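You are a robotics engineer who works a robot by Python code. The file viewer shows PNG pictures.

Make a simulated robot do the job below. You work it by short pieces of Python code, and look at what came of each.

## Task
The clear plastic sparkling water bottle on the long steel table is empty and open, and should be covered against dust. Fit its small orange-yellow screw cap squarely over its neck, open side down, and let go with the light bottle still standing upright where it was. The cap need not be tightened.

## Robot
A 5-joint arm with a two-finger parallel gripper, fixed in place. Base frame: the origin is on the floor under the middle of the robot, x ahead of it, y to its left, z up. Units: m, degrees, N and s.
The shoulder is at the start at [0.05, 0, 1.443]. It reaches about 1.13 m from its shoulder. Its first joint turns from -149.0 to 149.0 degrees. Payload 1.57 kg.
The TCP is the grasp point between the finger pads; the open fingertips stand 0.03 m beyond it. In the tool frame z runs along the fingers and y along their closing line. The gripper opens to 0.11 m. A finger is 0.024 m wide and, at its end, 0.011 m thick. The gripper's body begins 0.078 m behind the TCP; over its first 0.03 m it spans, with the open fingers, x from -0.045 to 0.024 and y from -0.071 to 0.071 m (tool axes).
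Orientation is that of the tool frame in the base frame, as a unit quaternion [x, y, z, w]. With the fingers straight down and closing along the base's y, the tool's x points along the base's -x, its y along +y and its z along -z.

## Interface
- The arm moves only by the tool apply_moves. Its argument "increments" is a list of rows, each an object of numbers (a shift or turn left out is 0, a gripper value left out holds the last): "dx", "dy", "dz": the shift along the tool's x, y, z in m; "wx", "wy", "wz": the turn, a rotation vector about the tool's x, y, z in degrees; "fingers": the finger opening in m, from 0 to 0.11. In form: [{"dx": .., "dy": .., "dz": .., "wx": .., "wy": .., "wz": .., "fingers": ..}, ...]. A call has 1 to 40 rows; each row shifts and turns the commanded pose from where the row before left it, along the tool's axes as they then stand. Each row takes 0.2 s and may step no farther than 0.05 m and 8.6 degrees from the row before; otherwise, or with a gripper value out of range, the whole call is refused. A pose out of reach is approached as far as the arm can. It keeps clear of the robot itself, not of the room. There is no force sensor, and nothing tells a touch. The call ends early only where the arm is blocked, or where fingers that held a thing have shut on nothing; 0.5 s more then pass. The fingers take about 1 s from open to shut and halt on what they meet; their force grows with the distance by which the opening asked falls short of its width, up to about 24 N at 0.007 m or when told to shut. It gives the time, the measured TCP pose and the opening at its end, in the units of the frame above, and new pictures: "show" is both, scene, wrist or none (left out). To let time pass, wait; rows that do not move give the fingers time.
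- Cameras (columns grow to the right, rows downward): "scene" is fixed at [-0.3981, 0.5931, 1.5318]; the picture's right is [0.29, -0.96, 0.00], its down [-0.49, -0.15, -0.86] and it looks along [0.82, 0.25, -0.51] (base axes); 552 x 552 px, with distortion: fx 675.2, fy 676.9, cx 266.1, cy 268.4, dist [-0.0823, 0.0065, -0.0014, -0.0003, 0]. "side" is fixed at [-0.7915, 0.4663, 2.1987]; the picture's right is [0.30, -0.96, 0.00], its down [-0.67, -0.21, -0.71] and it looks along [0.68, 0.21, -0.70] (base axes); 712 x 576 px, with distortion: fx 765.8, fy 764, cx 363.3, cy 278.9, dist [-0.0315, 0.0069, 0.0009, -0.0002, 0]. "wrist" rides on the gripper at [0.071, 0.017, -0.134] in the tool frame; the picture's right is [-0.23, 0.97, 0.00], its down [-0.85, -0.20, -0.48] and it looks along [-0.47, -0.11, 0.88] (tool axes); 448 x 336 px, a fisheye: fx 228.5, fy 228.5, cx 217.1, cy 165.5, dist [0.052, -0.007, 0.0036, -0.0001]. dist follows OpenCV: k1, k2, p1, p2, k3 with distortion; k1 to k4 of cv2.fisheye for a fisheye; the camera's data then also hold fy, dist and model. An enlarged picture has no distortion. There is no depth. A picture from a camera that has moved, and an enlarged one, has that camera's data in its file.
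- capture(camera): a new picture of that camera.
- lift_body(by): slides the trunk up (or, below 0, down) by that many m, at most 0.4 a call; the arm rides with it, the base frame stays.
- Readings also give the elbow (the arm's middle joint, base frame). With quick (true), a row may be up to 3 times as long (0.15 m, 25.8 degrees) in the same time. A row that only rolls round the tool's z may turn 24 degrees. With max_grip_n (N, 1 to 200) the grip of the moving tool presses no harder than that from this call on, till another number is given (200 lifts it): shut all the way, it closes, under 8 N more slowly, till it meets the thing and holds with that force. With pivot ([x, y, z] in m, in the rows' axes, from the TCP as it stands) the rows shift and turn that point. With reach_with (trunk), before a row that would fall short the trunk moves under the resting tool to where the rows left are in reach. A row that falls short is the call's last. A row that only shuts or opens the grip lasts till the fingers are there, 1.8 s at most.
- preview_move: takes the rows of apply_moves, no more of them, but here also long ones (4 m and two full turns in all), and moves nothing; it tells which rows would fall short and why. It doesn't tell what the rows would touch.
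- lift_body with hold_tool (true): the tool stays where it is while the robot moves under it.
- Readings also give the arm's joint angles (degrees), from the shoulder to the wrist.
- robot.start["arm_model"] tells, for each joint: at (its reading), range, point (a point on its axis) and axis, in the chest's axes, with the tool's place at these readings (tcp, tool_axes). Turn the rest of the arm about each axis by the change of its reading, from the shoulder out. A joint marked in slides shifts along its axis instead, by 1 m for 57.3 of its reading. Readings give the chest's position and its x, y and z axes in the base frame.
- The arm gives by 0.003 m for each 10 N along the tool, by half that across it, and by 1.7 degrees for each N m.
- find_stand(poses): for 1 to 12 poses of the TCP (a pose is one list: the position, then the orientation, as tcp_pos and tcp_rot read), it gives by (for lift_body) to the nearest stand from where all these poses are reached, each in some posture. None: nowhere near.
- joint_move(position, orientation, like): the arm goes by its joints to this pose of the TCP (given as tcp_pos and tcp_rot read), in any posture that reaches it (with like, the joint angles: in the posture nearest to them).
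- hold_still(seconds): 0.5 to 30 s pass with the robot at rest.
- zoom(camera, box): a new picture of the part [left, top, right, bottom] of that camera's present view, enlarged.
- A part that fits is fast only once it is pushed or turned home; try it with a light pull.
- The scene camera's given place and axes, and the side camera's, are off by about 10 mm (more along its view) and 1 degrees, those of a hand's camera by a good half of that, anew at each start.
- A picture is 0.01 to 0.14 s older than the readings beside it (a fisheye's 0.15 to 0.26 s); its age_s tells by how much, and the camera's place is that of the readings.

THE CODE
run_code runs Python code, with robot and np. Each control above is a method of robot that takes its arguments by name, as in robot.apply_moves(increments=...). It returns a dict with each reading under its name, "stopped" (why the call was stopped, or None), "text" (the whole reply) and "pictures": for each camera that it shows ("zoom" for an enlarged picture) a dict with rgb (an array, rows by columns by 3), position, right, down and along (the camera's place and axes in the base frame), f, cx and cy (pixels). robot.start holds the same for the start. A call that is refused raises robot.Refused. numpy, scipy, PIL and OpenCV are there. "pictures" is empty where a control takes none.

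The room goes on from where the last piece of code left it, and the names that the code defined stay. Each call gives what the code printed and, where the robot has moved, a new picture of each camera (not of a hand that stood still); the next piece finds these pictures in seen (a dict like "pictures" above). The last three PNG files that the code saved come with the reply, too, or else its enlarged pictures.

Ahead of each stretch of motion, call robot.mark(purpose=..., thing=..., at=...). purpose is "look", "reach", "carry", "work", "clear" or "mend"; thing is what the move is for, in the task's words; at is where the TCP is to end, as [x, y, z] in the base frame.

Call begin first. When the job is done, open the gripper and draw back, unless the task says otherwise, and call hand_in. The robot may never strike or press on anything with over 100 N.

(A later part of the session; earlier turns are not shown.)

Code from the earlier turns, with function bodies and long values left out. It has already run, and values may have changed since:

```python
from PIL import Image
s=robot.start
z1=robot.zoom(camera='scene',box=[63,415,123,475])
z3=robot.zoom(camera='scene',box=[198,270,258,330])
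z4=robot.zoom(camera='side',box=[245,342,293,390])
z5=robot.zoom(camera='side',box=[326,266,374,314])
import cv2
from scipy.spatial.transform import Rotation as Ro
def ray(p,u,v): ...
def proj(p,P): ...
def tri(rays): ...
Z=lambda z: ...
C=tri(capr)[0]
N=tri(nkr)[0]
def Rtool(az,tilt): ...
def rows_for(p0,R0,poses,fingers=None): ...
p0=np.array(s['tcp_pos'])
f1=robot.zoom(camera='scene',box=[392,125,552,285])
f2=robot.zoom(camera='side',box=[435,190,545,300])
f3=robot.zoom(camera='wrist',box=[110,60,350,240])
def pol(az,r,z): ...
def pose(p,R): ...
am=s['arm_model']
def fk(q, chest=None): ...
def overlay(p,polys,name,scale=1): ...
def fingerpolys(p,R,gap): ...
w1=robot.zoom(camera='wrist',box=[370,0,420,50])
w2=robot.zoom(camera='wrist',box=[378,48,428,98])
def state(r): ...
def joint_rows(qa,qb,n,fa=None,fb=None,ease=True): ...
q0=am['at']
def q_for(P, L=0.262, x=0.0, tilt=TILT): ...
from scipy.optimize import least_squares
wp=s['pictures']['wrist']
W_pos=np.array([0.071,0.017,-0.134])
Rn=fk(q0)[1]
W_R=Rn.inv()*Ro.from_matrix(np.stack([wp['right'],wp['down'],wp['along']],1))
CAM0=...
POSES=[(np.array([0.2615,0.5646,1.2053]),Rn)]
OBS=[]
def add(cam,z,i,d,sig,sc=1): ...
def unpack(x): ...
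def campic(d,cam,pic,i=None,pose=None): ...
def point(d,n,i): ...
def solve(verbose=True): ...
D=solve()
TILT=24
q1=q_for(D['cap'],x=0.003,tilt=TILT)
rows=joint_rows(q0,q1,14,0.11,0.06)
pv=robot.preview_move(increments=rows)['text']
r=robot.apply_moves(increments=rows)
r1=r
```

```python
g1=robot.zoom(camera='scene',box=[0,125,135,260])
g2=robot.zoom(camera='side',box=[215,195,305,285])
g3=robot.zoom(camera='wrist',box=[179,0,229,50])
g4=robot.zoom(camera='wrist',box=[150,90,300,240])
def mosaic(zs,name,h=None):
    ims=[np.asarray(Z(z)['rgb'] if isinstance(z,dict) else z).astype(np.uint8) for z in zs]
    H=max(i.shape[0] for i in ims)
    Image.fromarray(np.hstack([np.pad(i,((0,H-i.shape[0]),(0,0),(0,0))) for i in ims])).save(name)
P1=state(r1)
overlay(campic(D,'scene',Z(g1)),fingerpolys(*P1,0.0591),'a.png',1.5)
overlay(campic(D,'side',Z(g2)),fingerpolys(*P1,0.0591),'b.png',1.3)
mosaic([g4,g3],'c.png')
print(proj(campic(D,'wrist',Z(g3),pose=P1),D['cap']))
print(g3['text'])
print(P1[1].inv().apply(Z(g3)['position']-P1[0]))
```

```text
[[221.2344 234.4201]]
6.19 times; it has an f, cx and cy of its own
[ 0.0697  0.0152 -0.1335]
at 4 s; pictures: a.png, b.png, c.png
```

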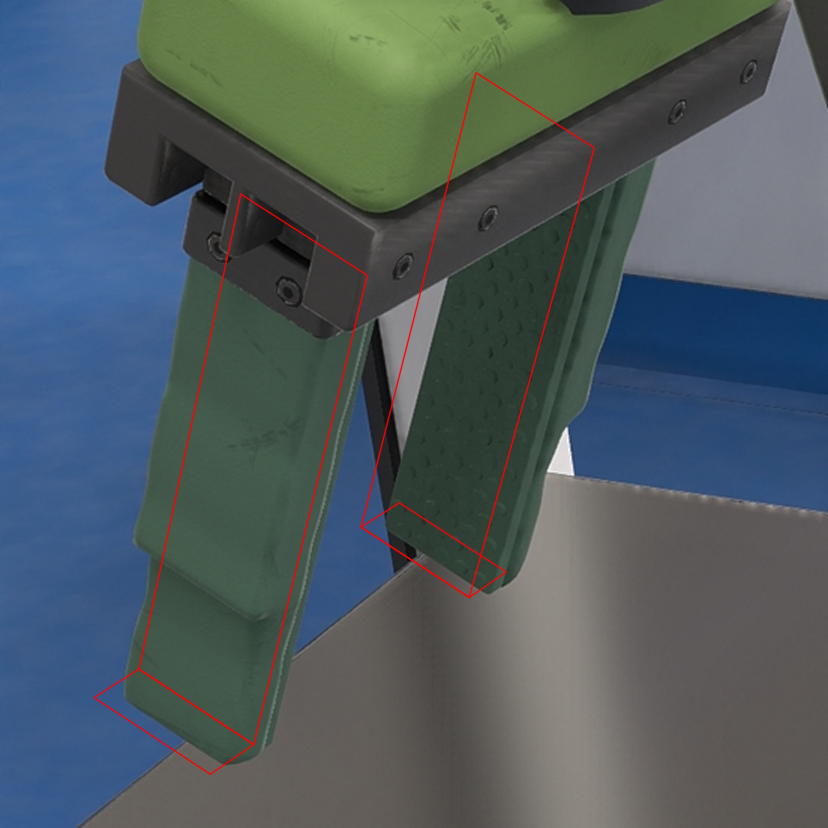

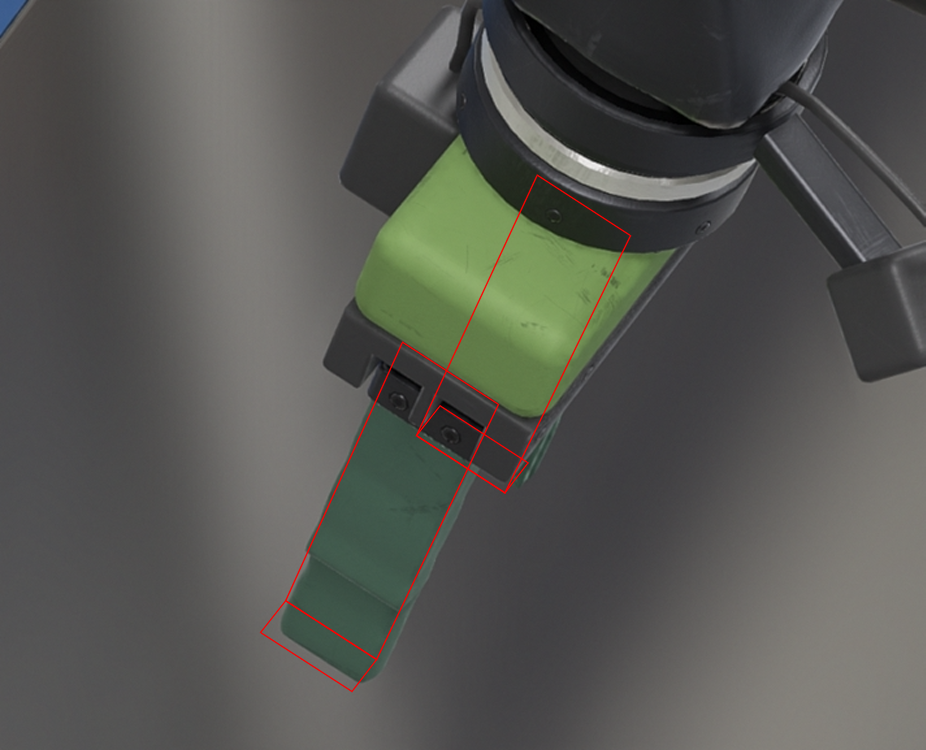

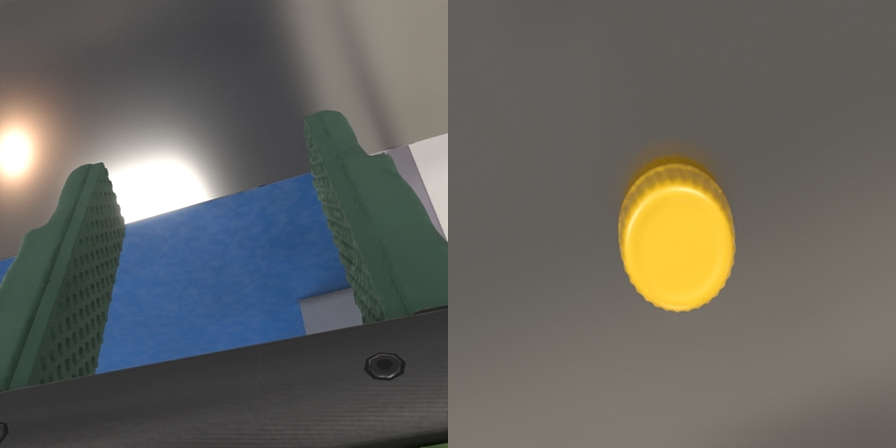

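```python
def pose_est(r,wpic):
    p,R=state(r)
    Rw=Ro.from_matrix(np.stack([wpic['right'],wpic['down'],wpic['along']],1))*W_R.inv()
    pw=np.array(wpic['position'])-Rw.apply(W_pos)
    pf,Rf=fk(r['joint angles']);pf=pf+r['chest position']
    print('tcp',p,'cam',pw,'fk',pf,'rot',(R.inv()*Rw).as_rotvec(degrees=True),(R.inv()*Rf).as_rotvec(degrees=True))
    return (p+pw)/2,Ro.concatenate([R,Rw]).mean()
pose_est(s,wp)
POSES.append(pose_est(r1,Z(g3)))
add('scene',g1,1,{'s1':(403.5,266),'s2':(488.5,218),'s3':(677,111.5),'s4':(749,71)},1,1.5)
add('scene',g1,1,{('t',1,-1,.0591):(487,592),('t',-1,-1,.0591):(386,529)},3,1.5)
add('wrist',g3,1,{'cap':(679-448,247)},2)
add('wrist',g4,1,{'s2':(384.5,365.5)},1)
add('wrist',g4,1,{('t',1,1,.0591):(305,117),('t',1,-1,.0591):(103,163),('t',-1,-1,.0591):(126,226)},2)
D=solve()
a=np.radians(84.15);print('tangential gap to bottle axis',(D['neck'][:2]-[0.05,0])@[-np.sin(a),np.cos(a)])
# arm cross-section check
rr=np.array([np.cos(a),np.sin(a),0]);tg=np.array([-np.sin(a),np.cos(a),0])
polys=[[np.array([0.05,0,1.443])+rr*d+tg*u*h+[0,0,v*h] for u,v in((1,1),(1,-1),(-1,-1),(-1,1))] for d,h in((0.78,.04),(0.6,.04),(0.39,.05))]
overlay(campic(D,'side',seen['side']),polys,'a.png',1.5)
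overlay(campic(D,'scene',seen['scene']),polys,'b.png',1.5)
```

```text
tcp [0.2611 0.564  1.2047] cam [0.2623 0.5664 1.2068] fk [0.2618 0.5665 1.2058] rot [-0.1146 -0.1031  0.1318] [-0.1146 -0.1031  0.1118]
tcp [0.1506 0.978  1.2257] cam [0.1526 0.9788 1.2253] fk [0.15   0.9794 1.2261] rot [0.0005 0.2131 0.1429] [-0.1137  0.1063  0.0379]
cost 12.663112541566894 n 70
[[ 0.0043 -0.0014  0.0145 -0.0045 -0.0032 -0.0063]
 [-0.0013 -0.0001  0.014  -0.0019 -0.0096 -0.0024]
 [-0.0025 -0.0004 -0.012  -0.0063 -0.0067  0.0071]]
cap [0.1519 0.9896 0.8885] [0.0011 0.0014 0.0021]
neck [0.2486 0.8317 1.0875] [0.001  0.0008 0.0012]
[ 0.0227  0.0459 -0.0863] 0.025142188605398973 0.011153914022512666 held [0.   0.   0.02] [0.1 0.1 0.1]
[[-0.0002  0.0005  0.0001 -0.     -0.      0.0003]
 [ 0.0001 -0.0004 -0.0001  0.     -0.0001 -0.0001]]
tangential gap to bottle axis -0.11282156363057698
at 4 s; pictures: a.png, b.png
```

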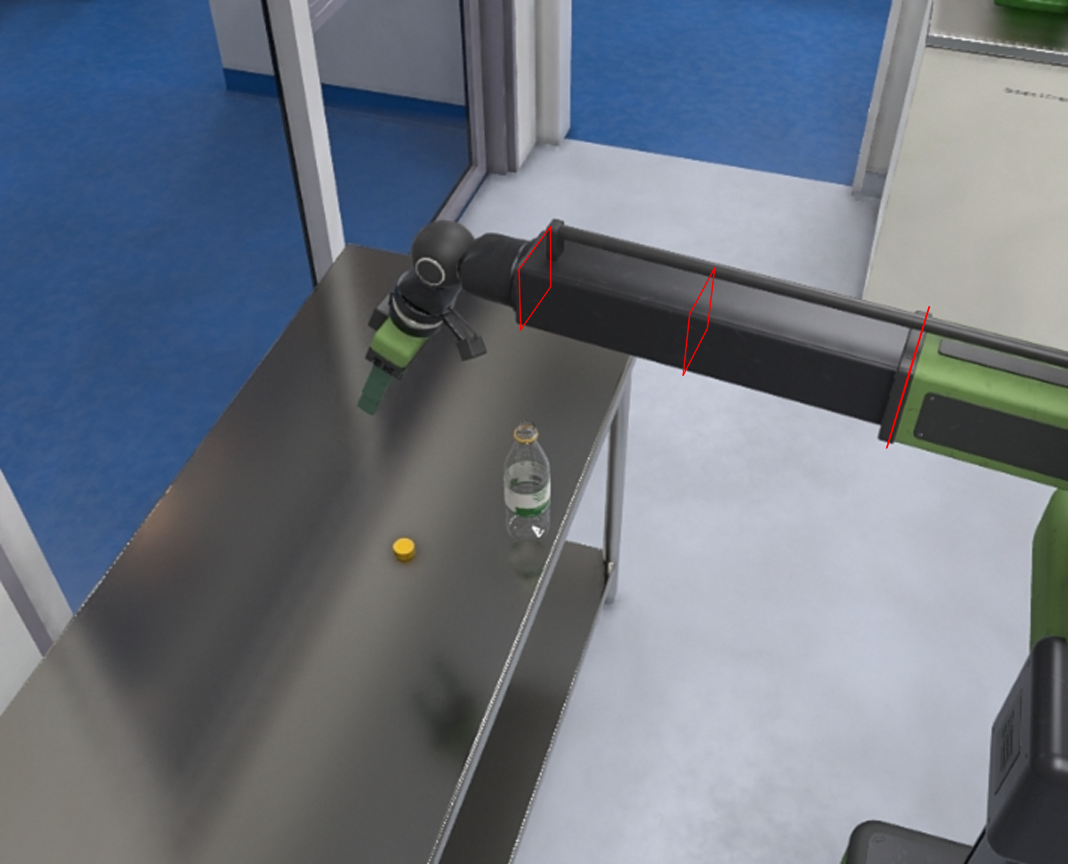

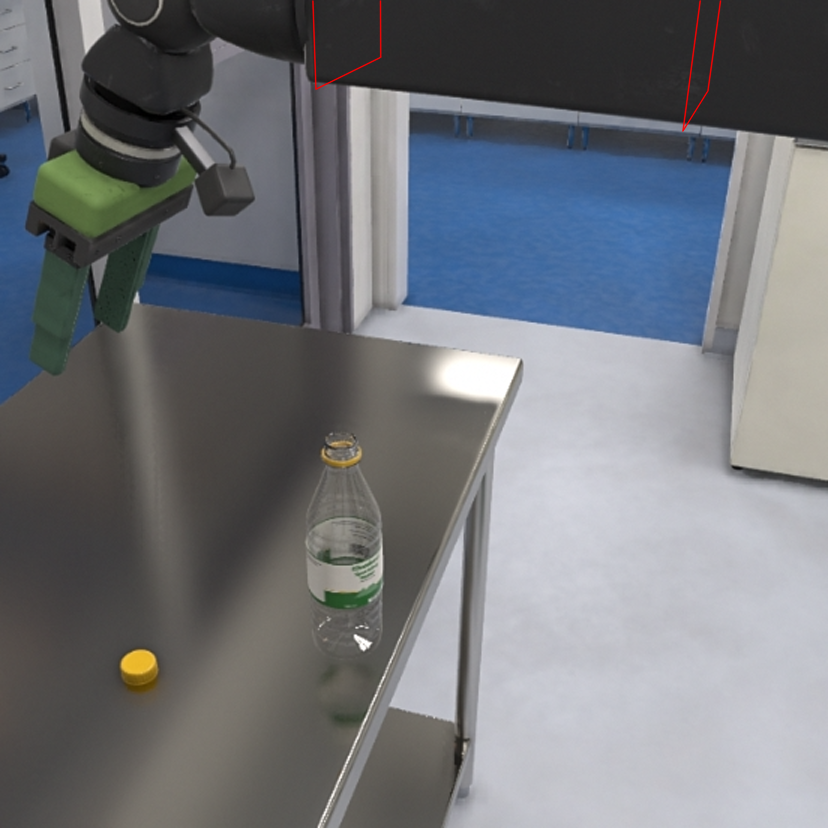

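```python
robot.mark(purpose='reach',thing='orange-yellow screw cap',at=[0.151,0.983,0.909])
r2=robot.lift_body(by=-0.28);print(r2['text'])
h1=robot.zoom(camera='scene',box=[30,315,190,475])
h2=robot.zoom(camera='side',box=[235,290,335,390])
h3=robot.zoom(camera='wrist',box=[150,70,310,230])
```

```text
time_s: 7.3
tcp_pos: [0.151, 0.9784, 0.9461]
tcp_rot: [-0.654, 0.727, 0.139, 0.155]
finger_gap: 0.0591
joint angles: [-84.1, 0.0, 0.0, 21.0, -0.1, -66.0, 0.2]
elbow: [0.1298, 0.7836, 1.1655]
trunk travel left (down, up): [-0.658, 0.312]
chest position: [0.0007, -0.0001, 1.1644]
chest axes: [[1.0, -0.0003, 0.0002], [0.0003, 1.0, -0.0001], [-0.0002, 0.0001, 1.0]]
at 7 s; pictures: scene, wrist, side, 115_zoom.png, 116_zoom.png, 117_zoom.png
```

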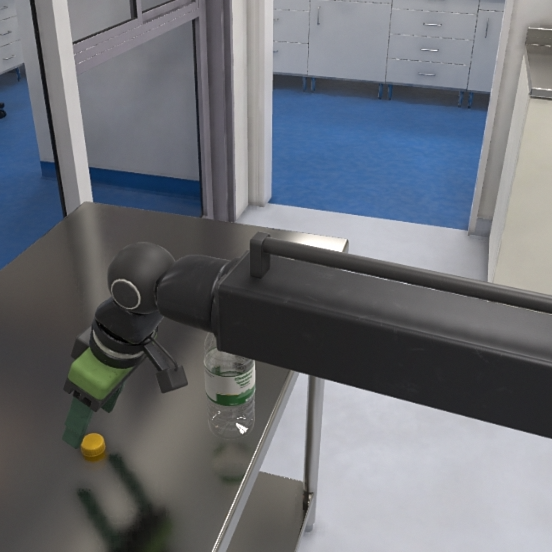

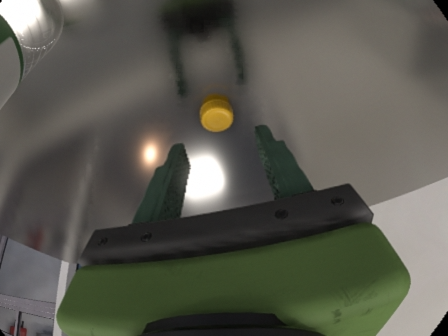

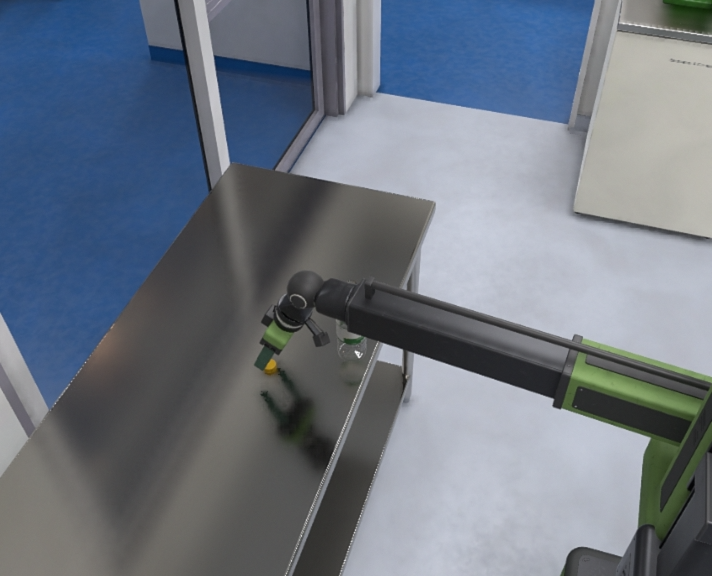

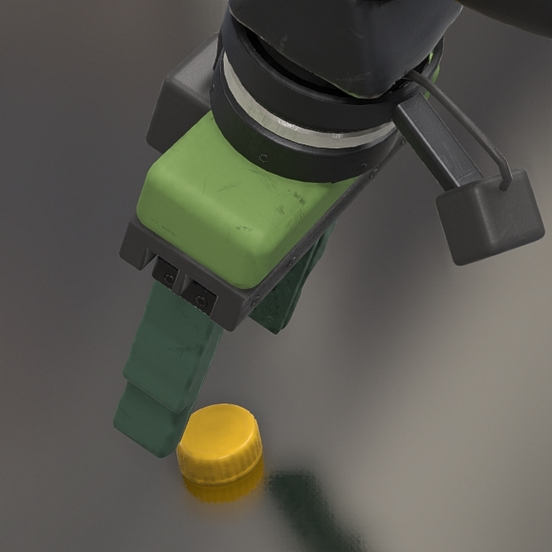

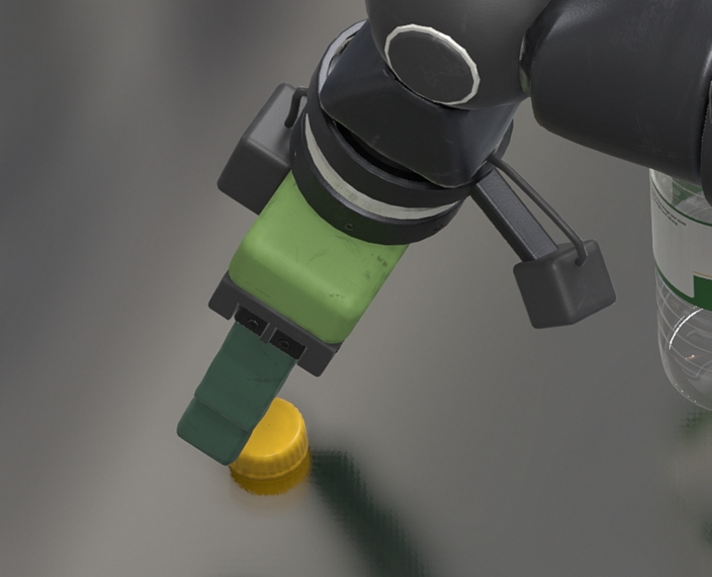

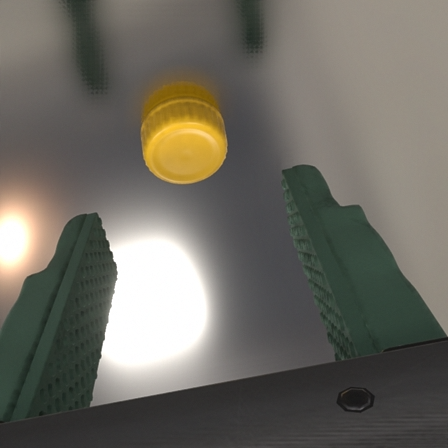

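```python
h4=robot.zoom(camera='wrist',box=[189,86,245,142])
h5=robot.zoom(camera='scene',box=[58,352,158,452])
POSES.append(pose_est(r2,Z(h4)))
def circ(c,r,n=72,R=None):
    t=np.linspace(0,2*np.pi,n,endpoint=False);P=np.stack([r*np.cos(t),r*np.sin(t),0*t],1)
    if R is not None:P=R.apply(P)
    return np.array(c)+P
def cappolys(c,r=0.0158,h=0.013): return [circ(c,r-0.002),circ(np.array(c)-[0,0,h],r)]
overlay(campic(D,'wrist',Z(h4),pose=POSES[2]),cappolys(D['cap']),'a.png',2)
overlay(campic(D,'scene',Z(h5)),fingerpolys(*POSES[2],0.0591),'b.png',2)
overlay(campic(D,'scene',Z(z1)),cappolys(D['cap']),'c.png',2)
```

```text
tcp [0.151  0.9784 0.9461] cam [0.1518 0.9802 0.9457] fk [0.1524 0.978  0.9471] rot [-0.0937 -0.0293  0.0548] [-0.0158  0.0391  0.03  ]
at 7 s; pictures: a.png, b.png, c.png
```

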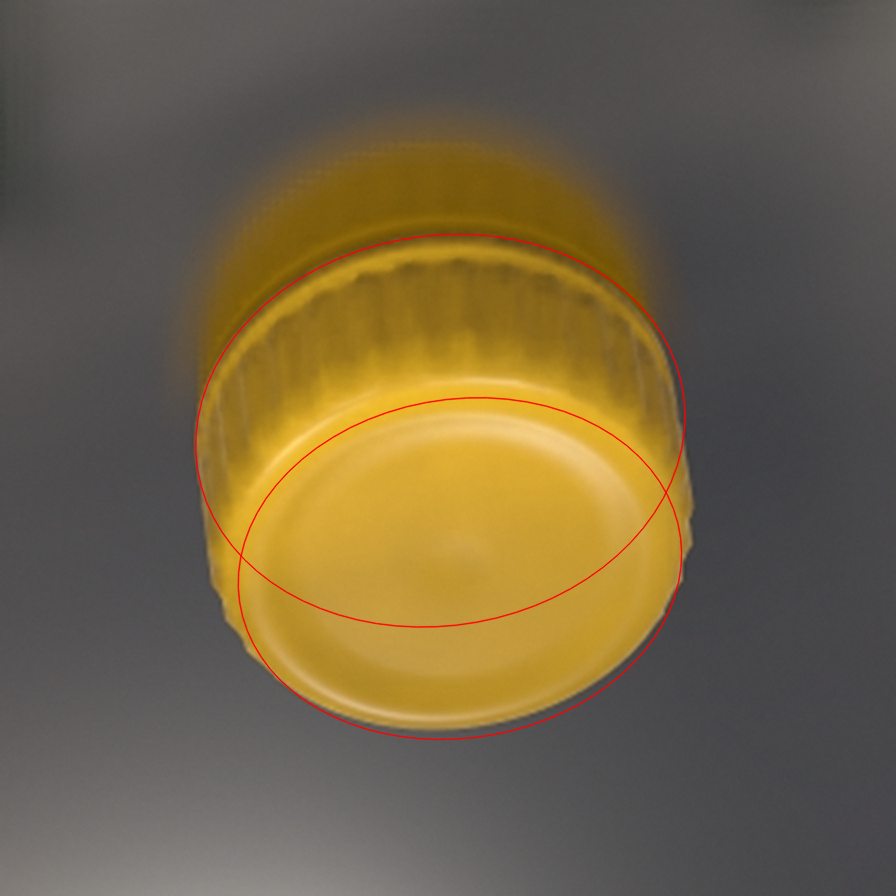

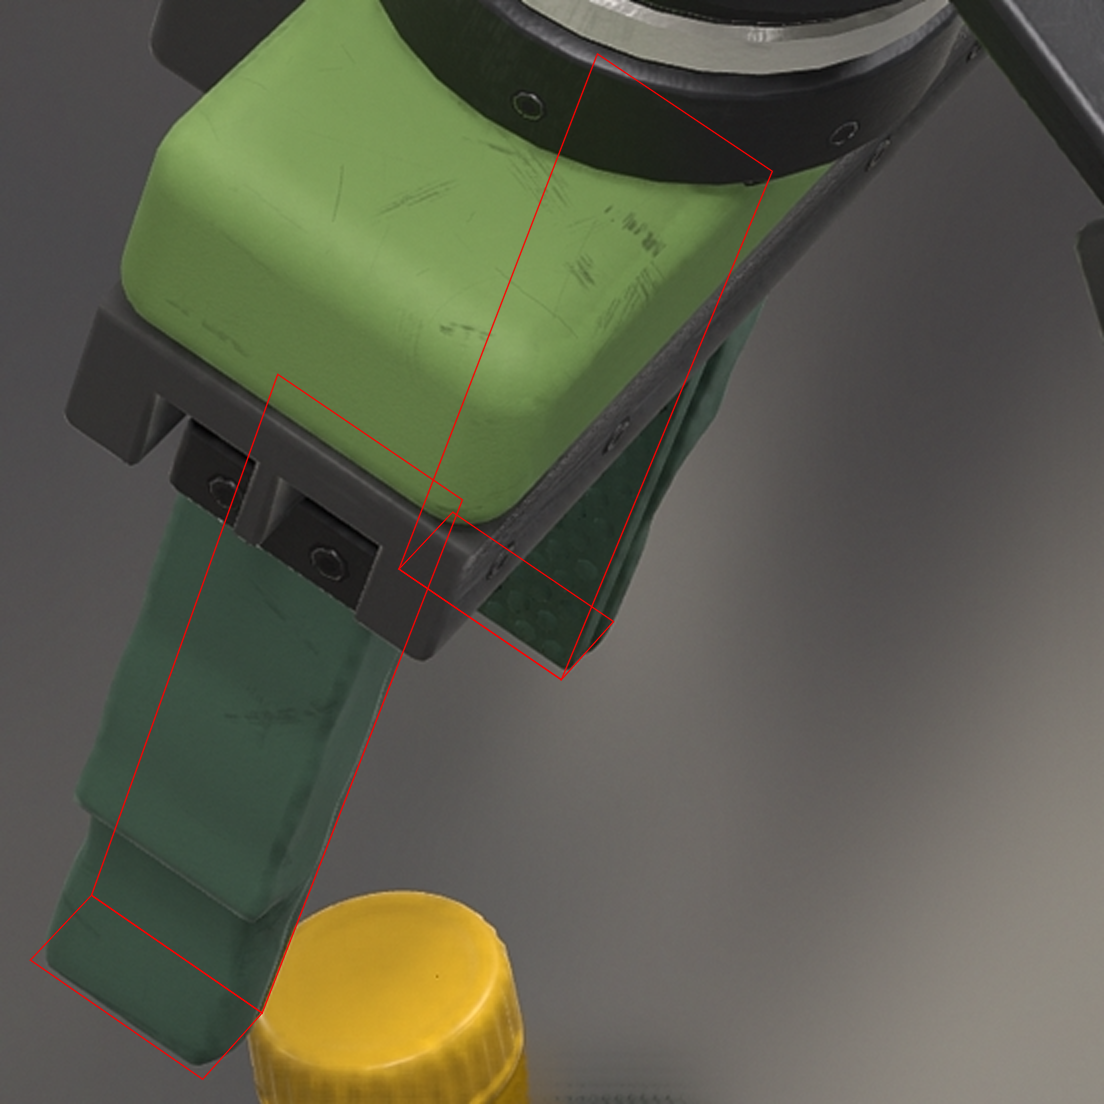

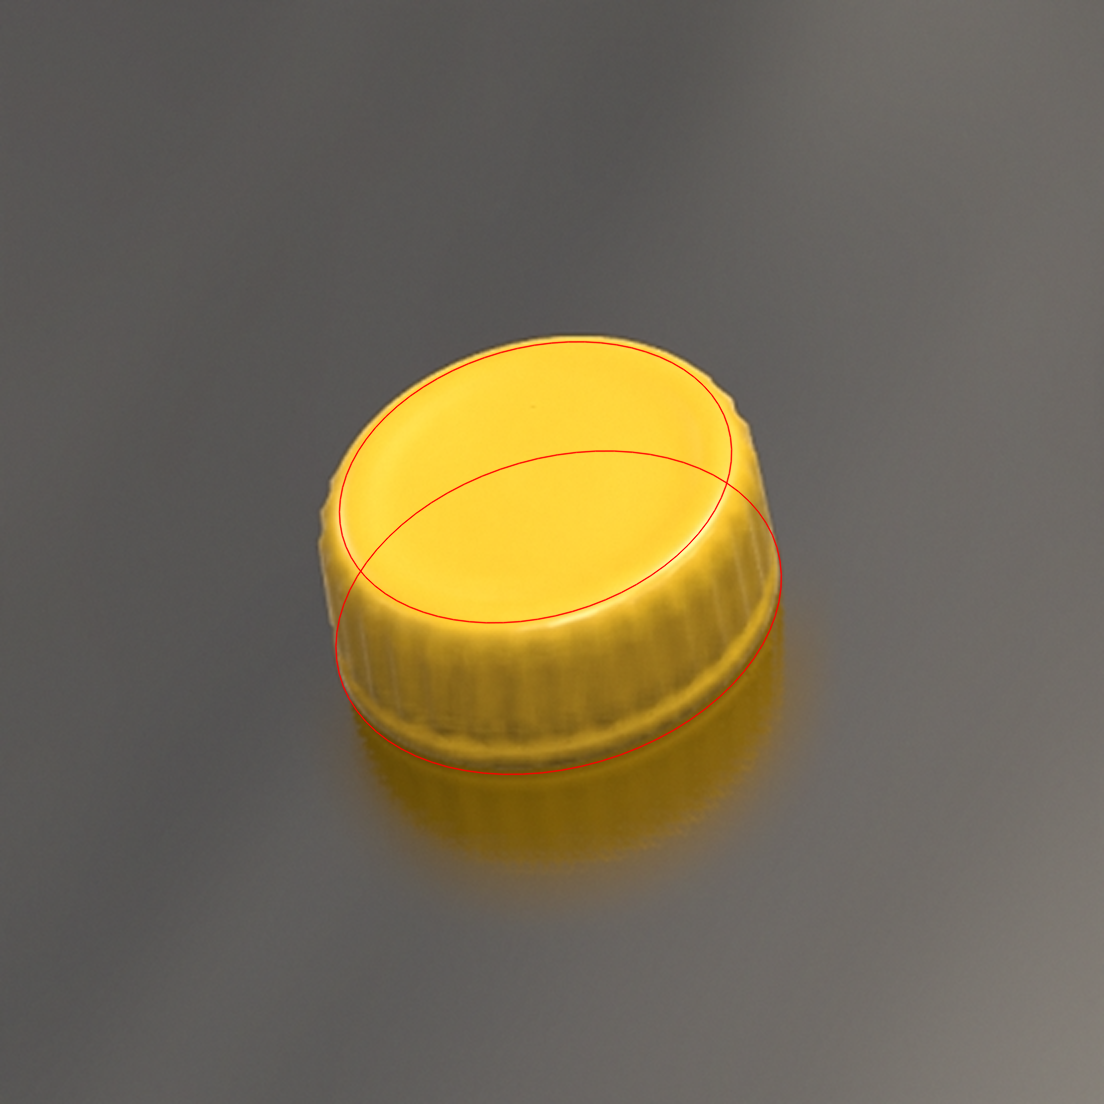

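```python
add('wrist',h4,2,{'cap':(456,567)},2,2)
add('scene',h5,2,{'s1':(499,565),'s2':(616,437),'s3':(879,153),'s4':(977,45)},1.2,2)
add('scene',h5,2,{('t',1,-1,.0591):(568,670)},2,2)
print(proj(campic(D,'wrist',Z(h4),pose=POSES[2]),D['cap'])*2+.5)
D=solve()
tp,tR=D['poses'][2]
corner=tp+tR.apply([0.012,0,0.03]);tipc=tp+tR.apply([0,0,0.03])
for n,P in (('corner',corner),('tipc',tipc)):
    d=D['cap']-P;print(n,'radial',d@rr,'tang',d@tg,'z',d[2])
```

```text
[[460.2194 576.9999]]
cost 16.54100537819958 n 82
[[ 0.0053 -0.0032  0.0141 -0.0073 -0.0049 -0.0056]
 [-0.0007 -0.0005  0.0119 -0.0024 -0.0103 -0.0026]
 [-0.0025 -0.0007 -0.0122 -0.0087 -0.007   0.0068]]
cap [0.1525 0.9912 0.8858] [0.0007 0.0009 0.0011]
neck [0.2491 0.8324 1.0865] [0.0009 0.0007 0.0009]
[ 0.0229  0.0459 -0.0864] 0.025173870450546868 0.011237487752213633 held [-0.   -0.    0.02] [0.1 0.1 0.1]
[[-0.0002  0.0005 -0.0001 -0.     -0.      0.0003]
 [ 0.0002 -0.0001  0.     -0.0003  0.0004 -0.0001]
 [-0.0001 -0.0003  0.      0.0007 -0.0007 -0.    ]]
corner radial 0.010988617808583004 tang 7.662994226250676e-05 z -0.027844121704067026
tipc radial 3.3925190397962714e-05 tang 0.00011871894552181149 z -0.032742380390262005
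at 7 s; pictures: none, as the robot has not moved
```

```python
q2=list(q1);q2[3]+=0.0055*57.3
rows=joint_rows(q1,q2,2,0.06,0.048)
pv=robot.preview_move(increments=rows)['text'];print(pv);assert pv.startswith('every')
robot.mark(purpose='reach',thing='orange-yellow screw cap',at=[0.152,0.984,0.908])
r=robot.apply_moves(increments=rows);print(r['text'])
r3=robot.lift_body(by=-0.038);print(r3['text'])
i1=robot.zoom(camera='scene',box=[48,392,138,482])
i2=robot.zoom(camera='wrist',box=[165,90,285,210])
POSES.append(pose_est(r3,Z(i2)))
```

```text
every row is in reach
time_s: 8.1
tcp_pos: [0.1528, 0.9834, 0.9458]
tcp_rot: [-0.654, 0.727, 0.139, 0.154]
finger_gap: 0.0481
joint angles: [-84.1, 0.0, 0.0, 21.3, -0.1, -66.1, 0.2]
elbow: [0.1334, 0.7876, 1.1661]
joints allow a turn about the tool's z of: [170.0, -170.0]
trunk travel left (down, up): [-0.658, 0.312]
chest position: [0.0007, -0.0001, 1.1644]
chest axes: [[1.0, -0.0003, 0.0002], [0.0003, 1.0, -0.0001], [-0.0002, 0.0001, 1.0]]
time_s: 9.1
tcp_pos: [0.1517, 0.9843, 0.9077]
tcp_rot: [-0.654, 0.728, 0.138, 0.155]
finger_gap: 0.0481
joint angles: [-84.1, 0.0, 0.0, 21.3, -0.1, -66.0, 0.2]
elbow: [0.1299, 0.7867, 1.1252]
trunk travel left (down, up): [-0.62, 0.35]
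chest position: [-0.0005, 0.0004, 1.1266]
chest axes: [[1.0, -0.0003, 0.0002], [0.0003, 1.0, -0.0001], [-0.0002, 0.0001, 1.0]]
tcp [0.1517 0.9843 0.9077] cam [0.1528 0.9841 0.9078] fk [0.1517 0.9837 0.9093] rot [-0.1974 -0.031  -0.0144] [-0.115  -0.0536 -0.0272]
at 9 s; pictures: scene, wrist, side, 124_zoom.png, 125_zoom.png
```

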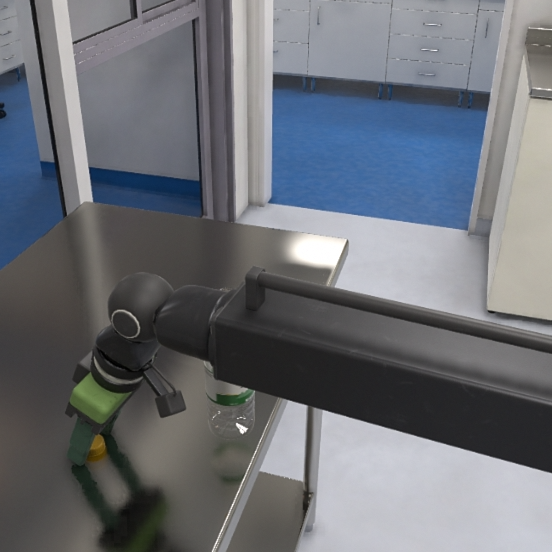

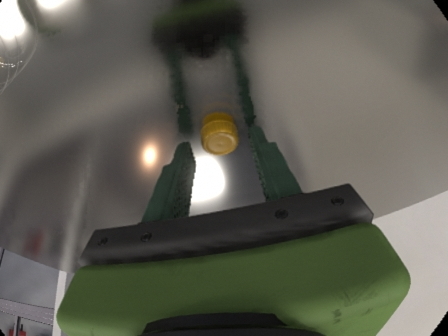

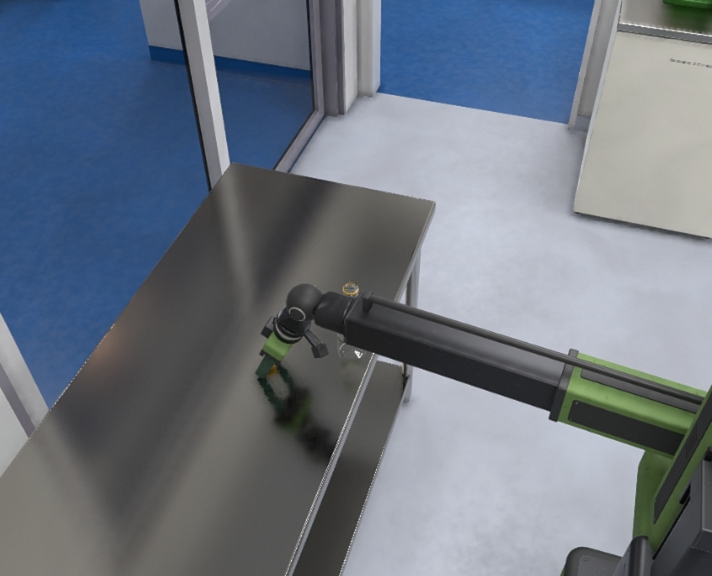

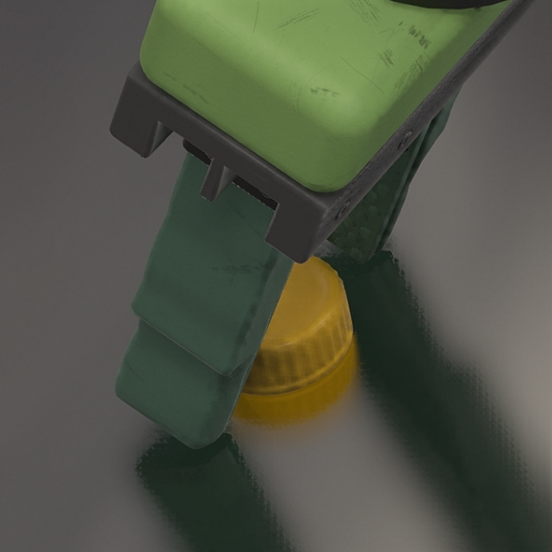

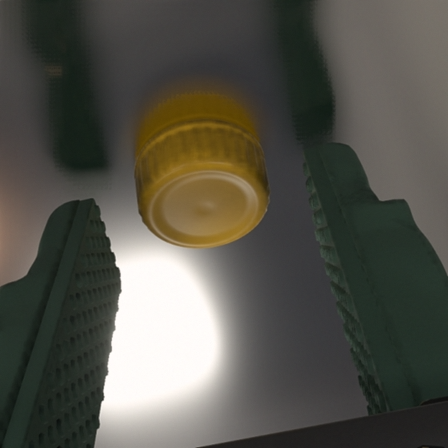

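```python
add('wrist',i2,3,{'cap':(205,207)},1.5)
add('wrist',i2,3,{('t',1,1,.0481):(303,150),('t',1,-1,.0481):(94,198),('t',-1,-1,.0481):(122,280)},2)
add('scene',i1,3,{'s1':(343,211),'s2':(406,140)},1.5)
D=solve()
tp,tR=D['poses'][3]
for h in (0,0.002,0.007,0.013): print(h,tR.inv().apply(D['cap']-[0,0,h]-tp))
print('corner above table',(tp+tR.apply([0.012,0,0.03]))[2]-(D['cap'][2]-0.013))
overlay(campic(D,'wrist',Z(i2),3),cappolys(D['cap'])+fingerpolys(tp,tR,0.0481)+fingerpolys(tp,tR,0.0316)[1::2],'a.png',2)
overlay(campic(D,'scene',Z(i1),3),cappolys(D['cap'])+fingerpolys(tp,tR,0.0481),'b.png',2)
```

```text
cost 38.756311721544954 n 94
[[ 0.0053 -0.005   0.0145 -0.0101 -0.0049 -0.0051]
 [-0.0001 -0.0015  0.0117 -0.0034 -0.0108 -0.0033]
 [-0.0025 -0.0009 -0.0121 -0.0097 -0.0081  0.0068]]
cap [0.153  0.9919 0.8834] [0.0005 0.0008 0.0009]
neck [0.2494 0.8325 1.0856] [0.0009 0.0007 0.0008]
[ 0.023   0.0459 -0.0864] 0.025146851963133494 0.011251594437910758 held [-0.    0.    0.02] [0.1 0.1 0.1]
[[-0.0002  0.0006 -0.0002  0.0002 -0.0001  0.0004]
 [ 0.0002 -0.0003  0.0001 -0.0008  0.0007  0.0003]
 [-0.0001 -0.0004 -0.0005  0.0004  0.0017  0.0002]
 [-0.0001  0.0001  0.0006  0.001  -0.0027 -0.0006]]
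scene 0 cap [0.4841 2.1817]
wrist 3 cap [0.0182 4.057 ]
0 [0.0032 0.     0.0259]
0.002 [0.004  0.0001 0.0277]
0.007 [0.006  0.0001 0.0323]
0.013 [0.0085 0.0001 0.0378]
corner above table 0.0056663316876104375
at 9 s; pictures: a.png, b.png
```

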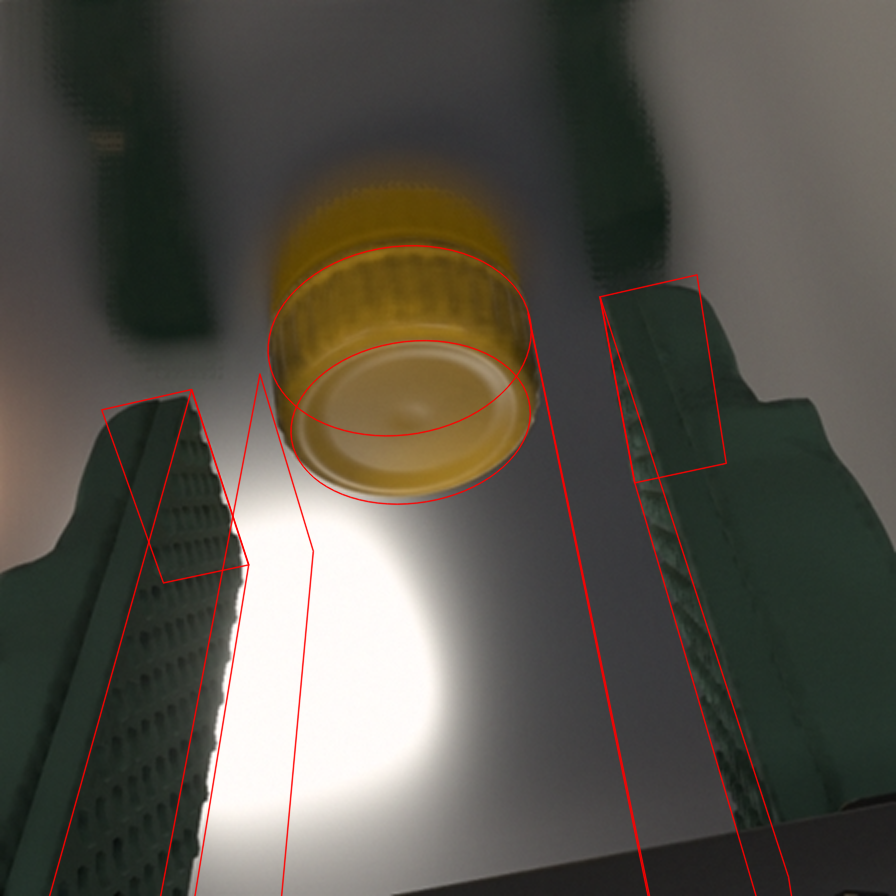

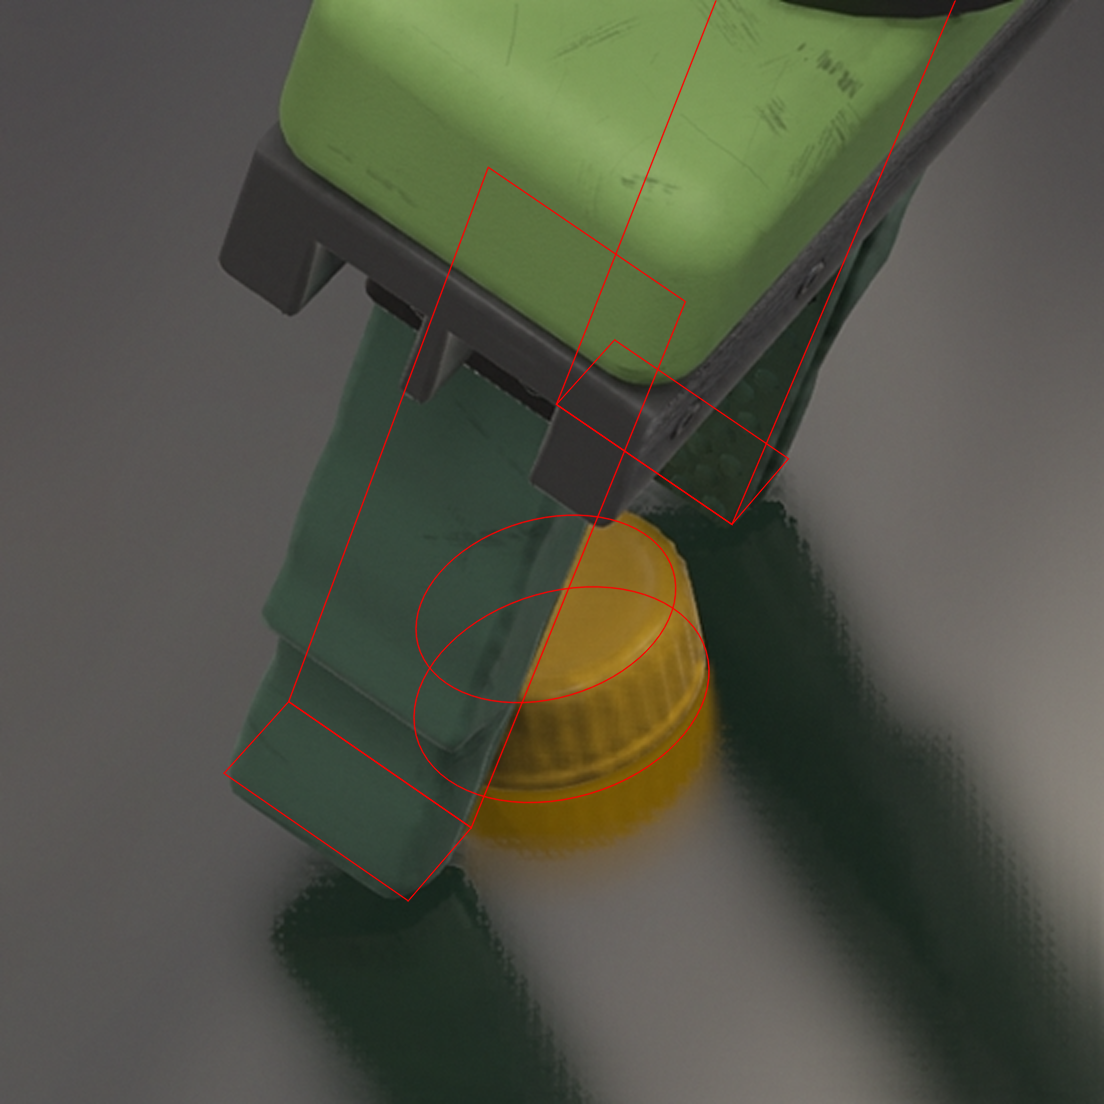

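```python
print(Z(i2)['age_s'],Z(i1)['age_s'],Z(h4)['age_s'])
i3=robot.zoom(camera='wrist',box=[165,90,285,210])
i4=robot.zoom(camera='scene',box=[48,392,138,482])
print(Z(i3)['age_s'],Z(i3)['position'],Z(i2)['position'])
mosaic([i2,i3],'a.png');mosaic([i1,i4],'b.png')
for a_,b_ in((i2,i3),(i1,i4)):
    A=cv2.cvtColor(Z(a_)['rgb'],cv2.COLOR_RGB2GRAY).astype(np.float32);B=cv2.cvtColor(Z(b_)['rgb'],cv2.COLOR_RGB2GRAY).astype(np.float32)
    print(cv2.phaseCorrelate(A[80:260,120:290].copy(),B[80:260,120:290].copy(),cv2.createHanningWindow((170,180),cv2.CV_32F)))
```

```text
0.233 0.118 0.24
0.233 [0.1234 0.8672 1.0014] [0.1234 0.8672 1.0014]
((0.009497728336413047, 0.024347403664577882), 0.8986359751666033)
((-0.06467597007032566, 0.037456735547337416), 0.962935966209129)
at 9 s; pictures: a.png, b.png
```

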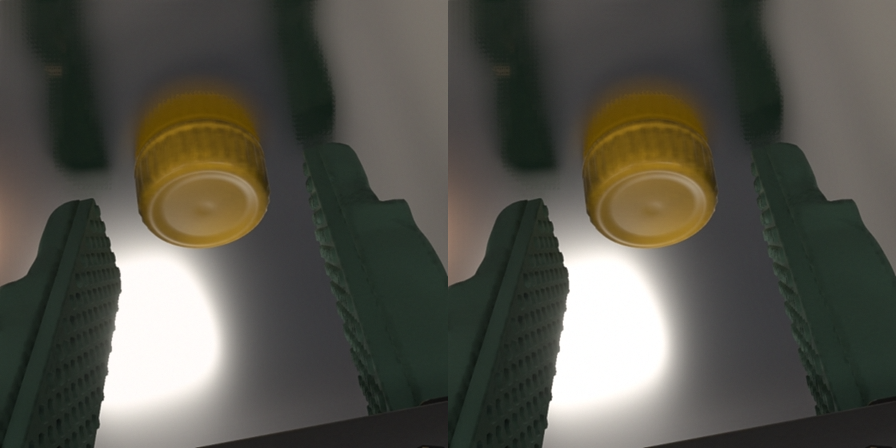

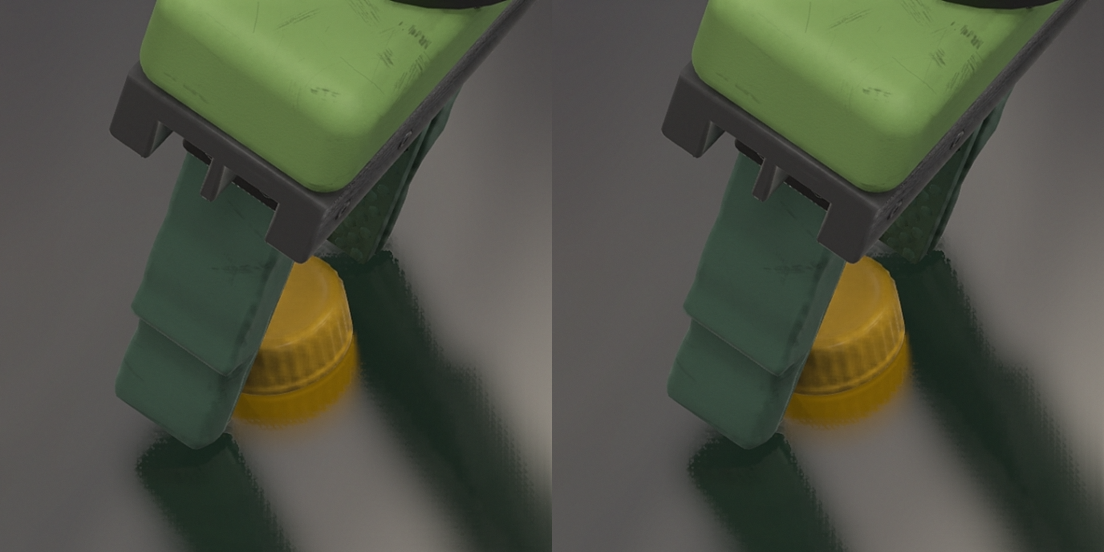

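```python
r3b=robot.hold_still(seconds=0.5);print(r3b['text'])
i3=robot.zoom(camera='wrist',box=[165,90,285,210])
i4=robot.zoom(camera='scene',box=[48,392,138,482])
print(Z(i3)['age_s'],Z(i3)['position'],Z(i2)['position'])
mosaic([i2,i3],'a.png');mosaic([i1,i4],'b.png')
```

```text
time_s: 9.6
tcp_pos: [0.1515, 0.9843, 0.9078]
tcp_rot: [-0.654, 0.727, 0.139, 0.154]
finger_gap: 0.0481
joint angles: [-84.1, 0.0, 0.0, 21.3, -0.1, -66.0, 0.2]
elbow: [0.1299, 0.7901, 1.127]
trunk travel left (down, up): [-0.62, 0.35]
chest position: [-0.0005, 0.0004, 1.1268]
chest axes: [[1.0, -0.0003, 0.0002], [0.0003, 1.0, -0.0001], [-0.0002, 0.0001, 1.0]]
0.245 [0.1232 0.8673 1.0017] [0.1234 0.8672 1.0014]
at 10 s; pictures: scene, wrist, side, a.png, b.png
```

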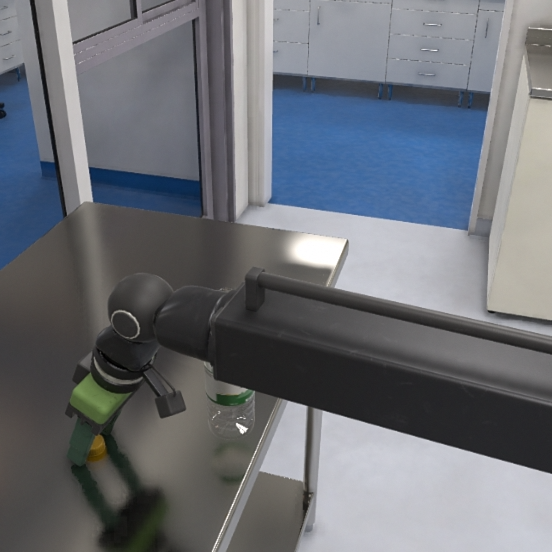

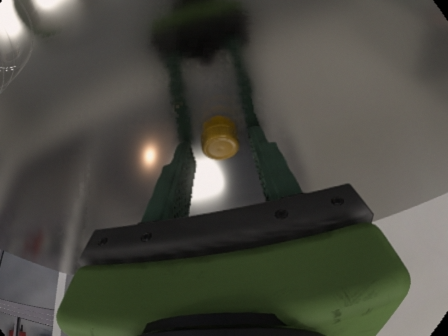

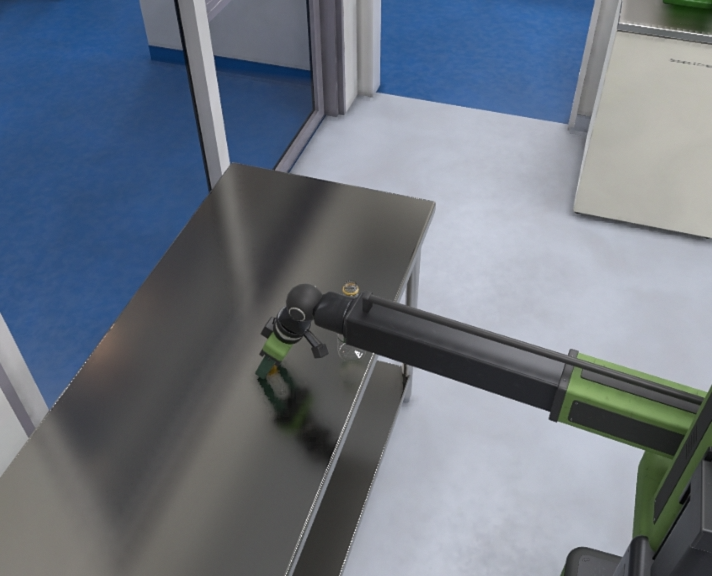

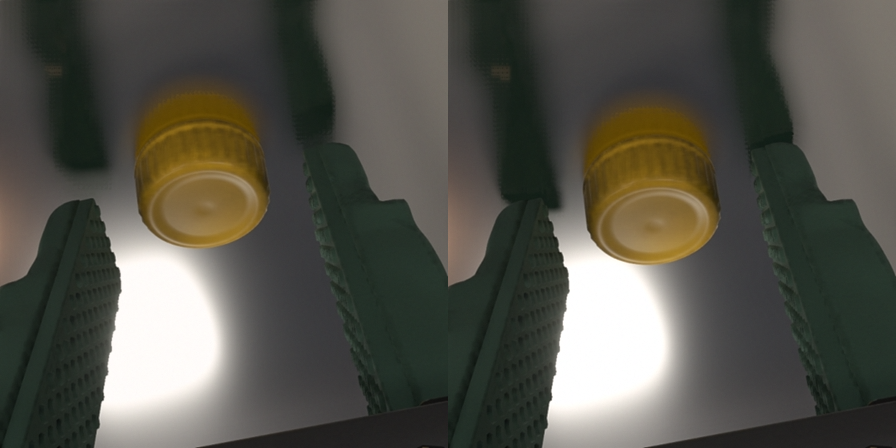

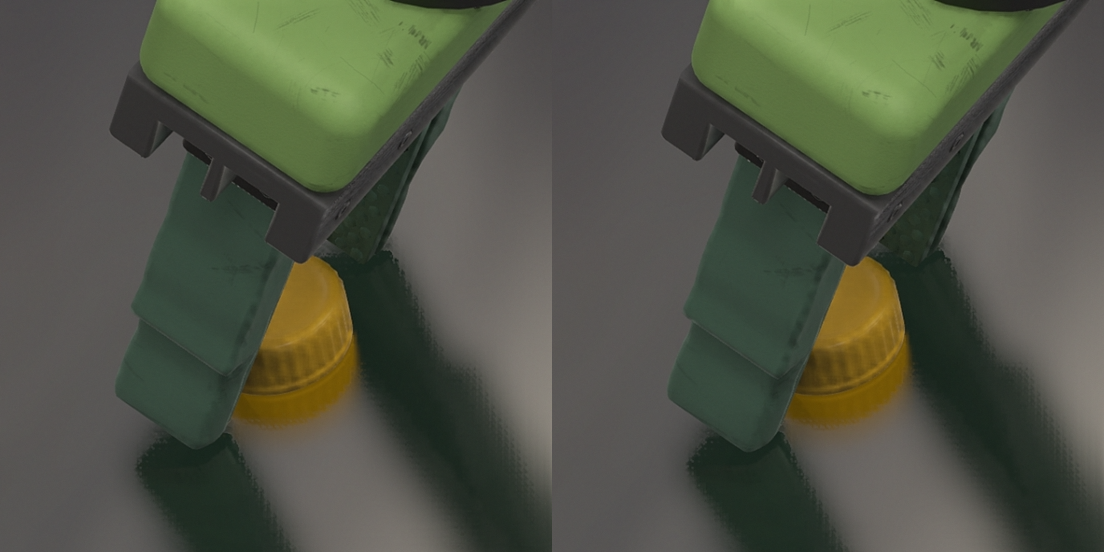

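```python
OBS[:]=[o for o in OBS if not (o[2] in(2,3) and (o[3]=='cap' or o[0]=='scene'))]
add('wrist',i3,3,{'cap':(655.5-448,225)},1.5)
add('scene',i4,3,{'s1':(895-552,214),'s2':(958-552,143)},1.5)
D=solve()
tp,tR=D['poses'][3]
for h in (0,0.002,0.007,0.013): print(h,tR.inv().apply(D['cap']-[0,0,h]-tp))
print('corner above table',(tp+tR.apply([0.012,0,0.03]))[2]-(D['cap'][2]-0.013))
overlay(campic(D,'wrist',Z(i3),3),cappolys(D['cap'])+fingerpolys(tp,tR,0.0481),'a.png',2)
overlay(campic(D,'scene',Z(i4),3),cappolys(D['cap'])+fingerpolys(tp,tR,0.0481),'b.png',2)
```

```text
cost 16.246860587764644 n 82
[[ 0.0054 -0.0023  0.0146 -0.0059 -0.005  -0.0057]
 [-0.0003 -0.0005  0.0138 -0.0023 -0.0105 -0.0018]
 [-0.0026 -0.0007 -0.012  -0.0083 -0.0068  0.0071]]
cap [0.1526 0.9909 0.8869] [0.0007 0.0009 0.0011]
neck [0.249  0.8323 1.0869] [0.0009 0.0007 0.0009]
[ 0.023   0.0458 -0.0863] 0.02508315174448183 0.011229255764746062 held [-0.   -0.    0.02] [0.1 0.1 0.1]
[[-0.0003  0.0006  0.     -0.0004 -0.0001  0.0004]
 [ 0.0002 -0.0002  0.0001  0.0001  0.0002 -0.0001]
 [-0.      0.     -0.      0.      0.     -0.    ]
 [-0.     -0.0005 -0.0001 -0.     -0.0004 -0.0001]]
0 [0.0019 0.0005 0.0219]
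0.002 [0.0027 0.0005 0.0238]
0.007 [0.0047 0.0005 0.0283]
0.013 [0.0072 0.0005 0.0338]
corner above table 0.001529599843939522
at 10 s; pictures: a.png, b.png
```

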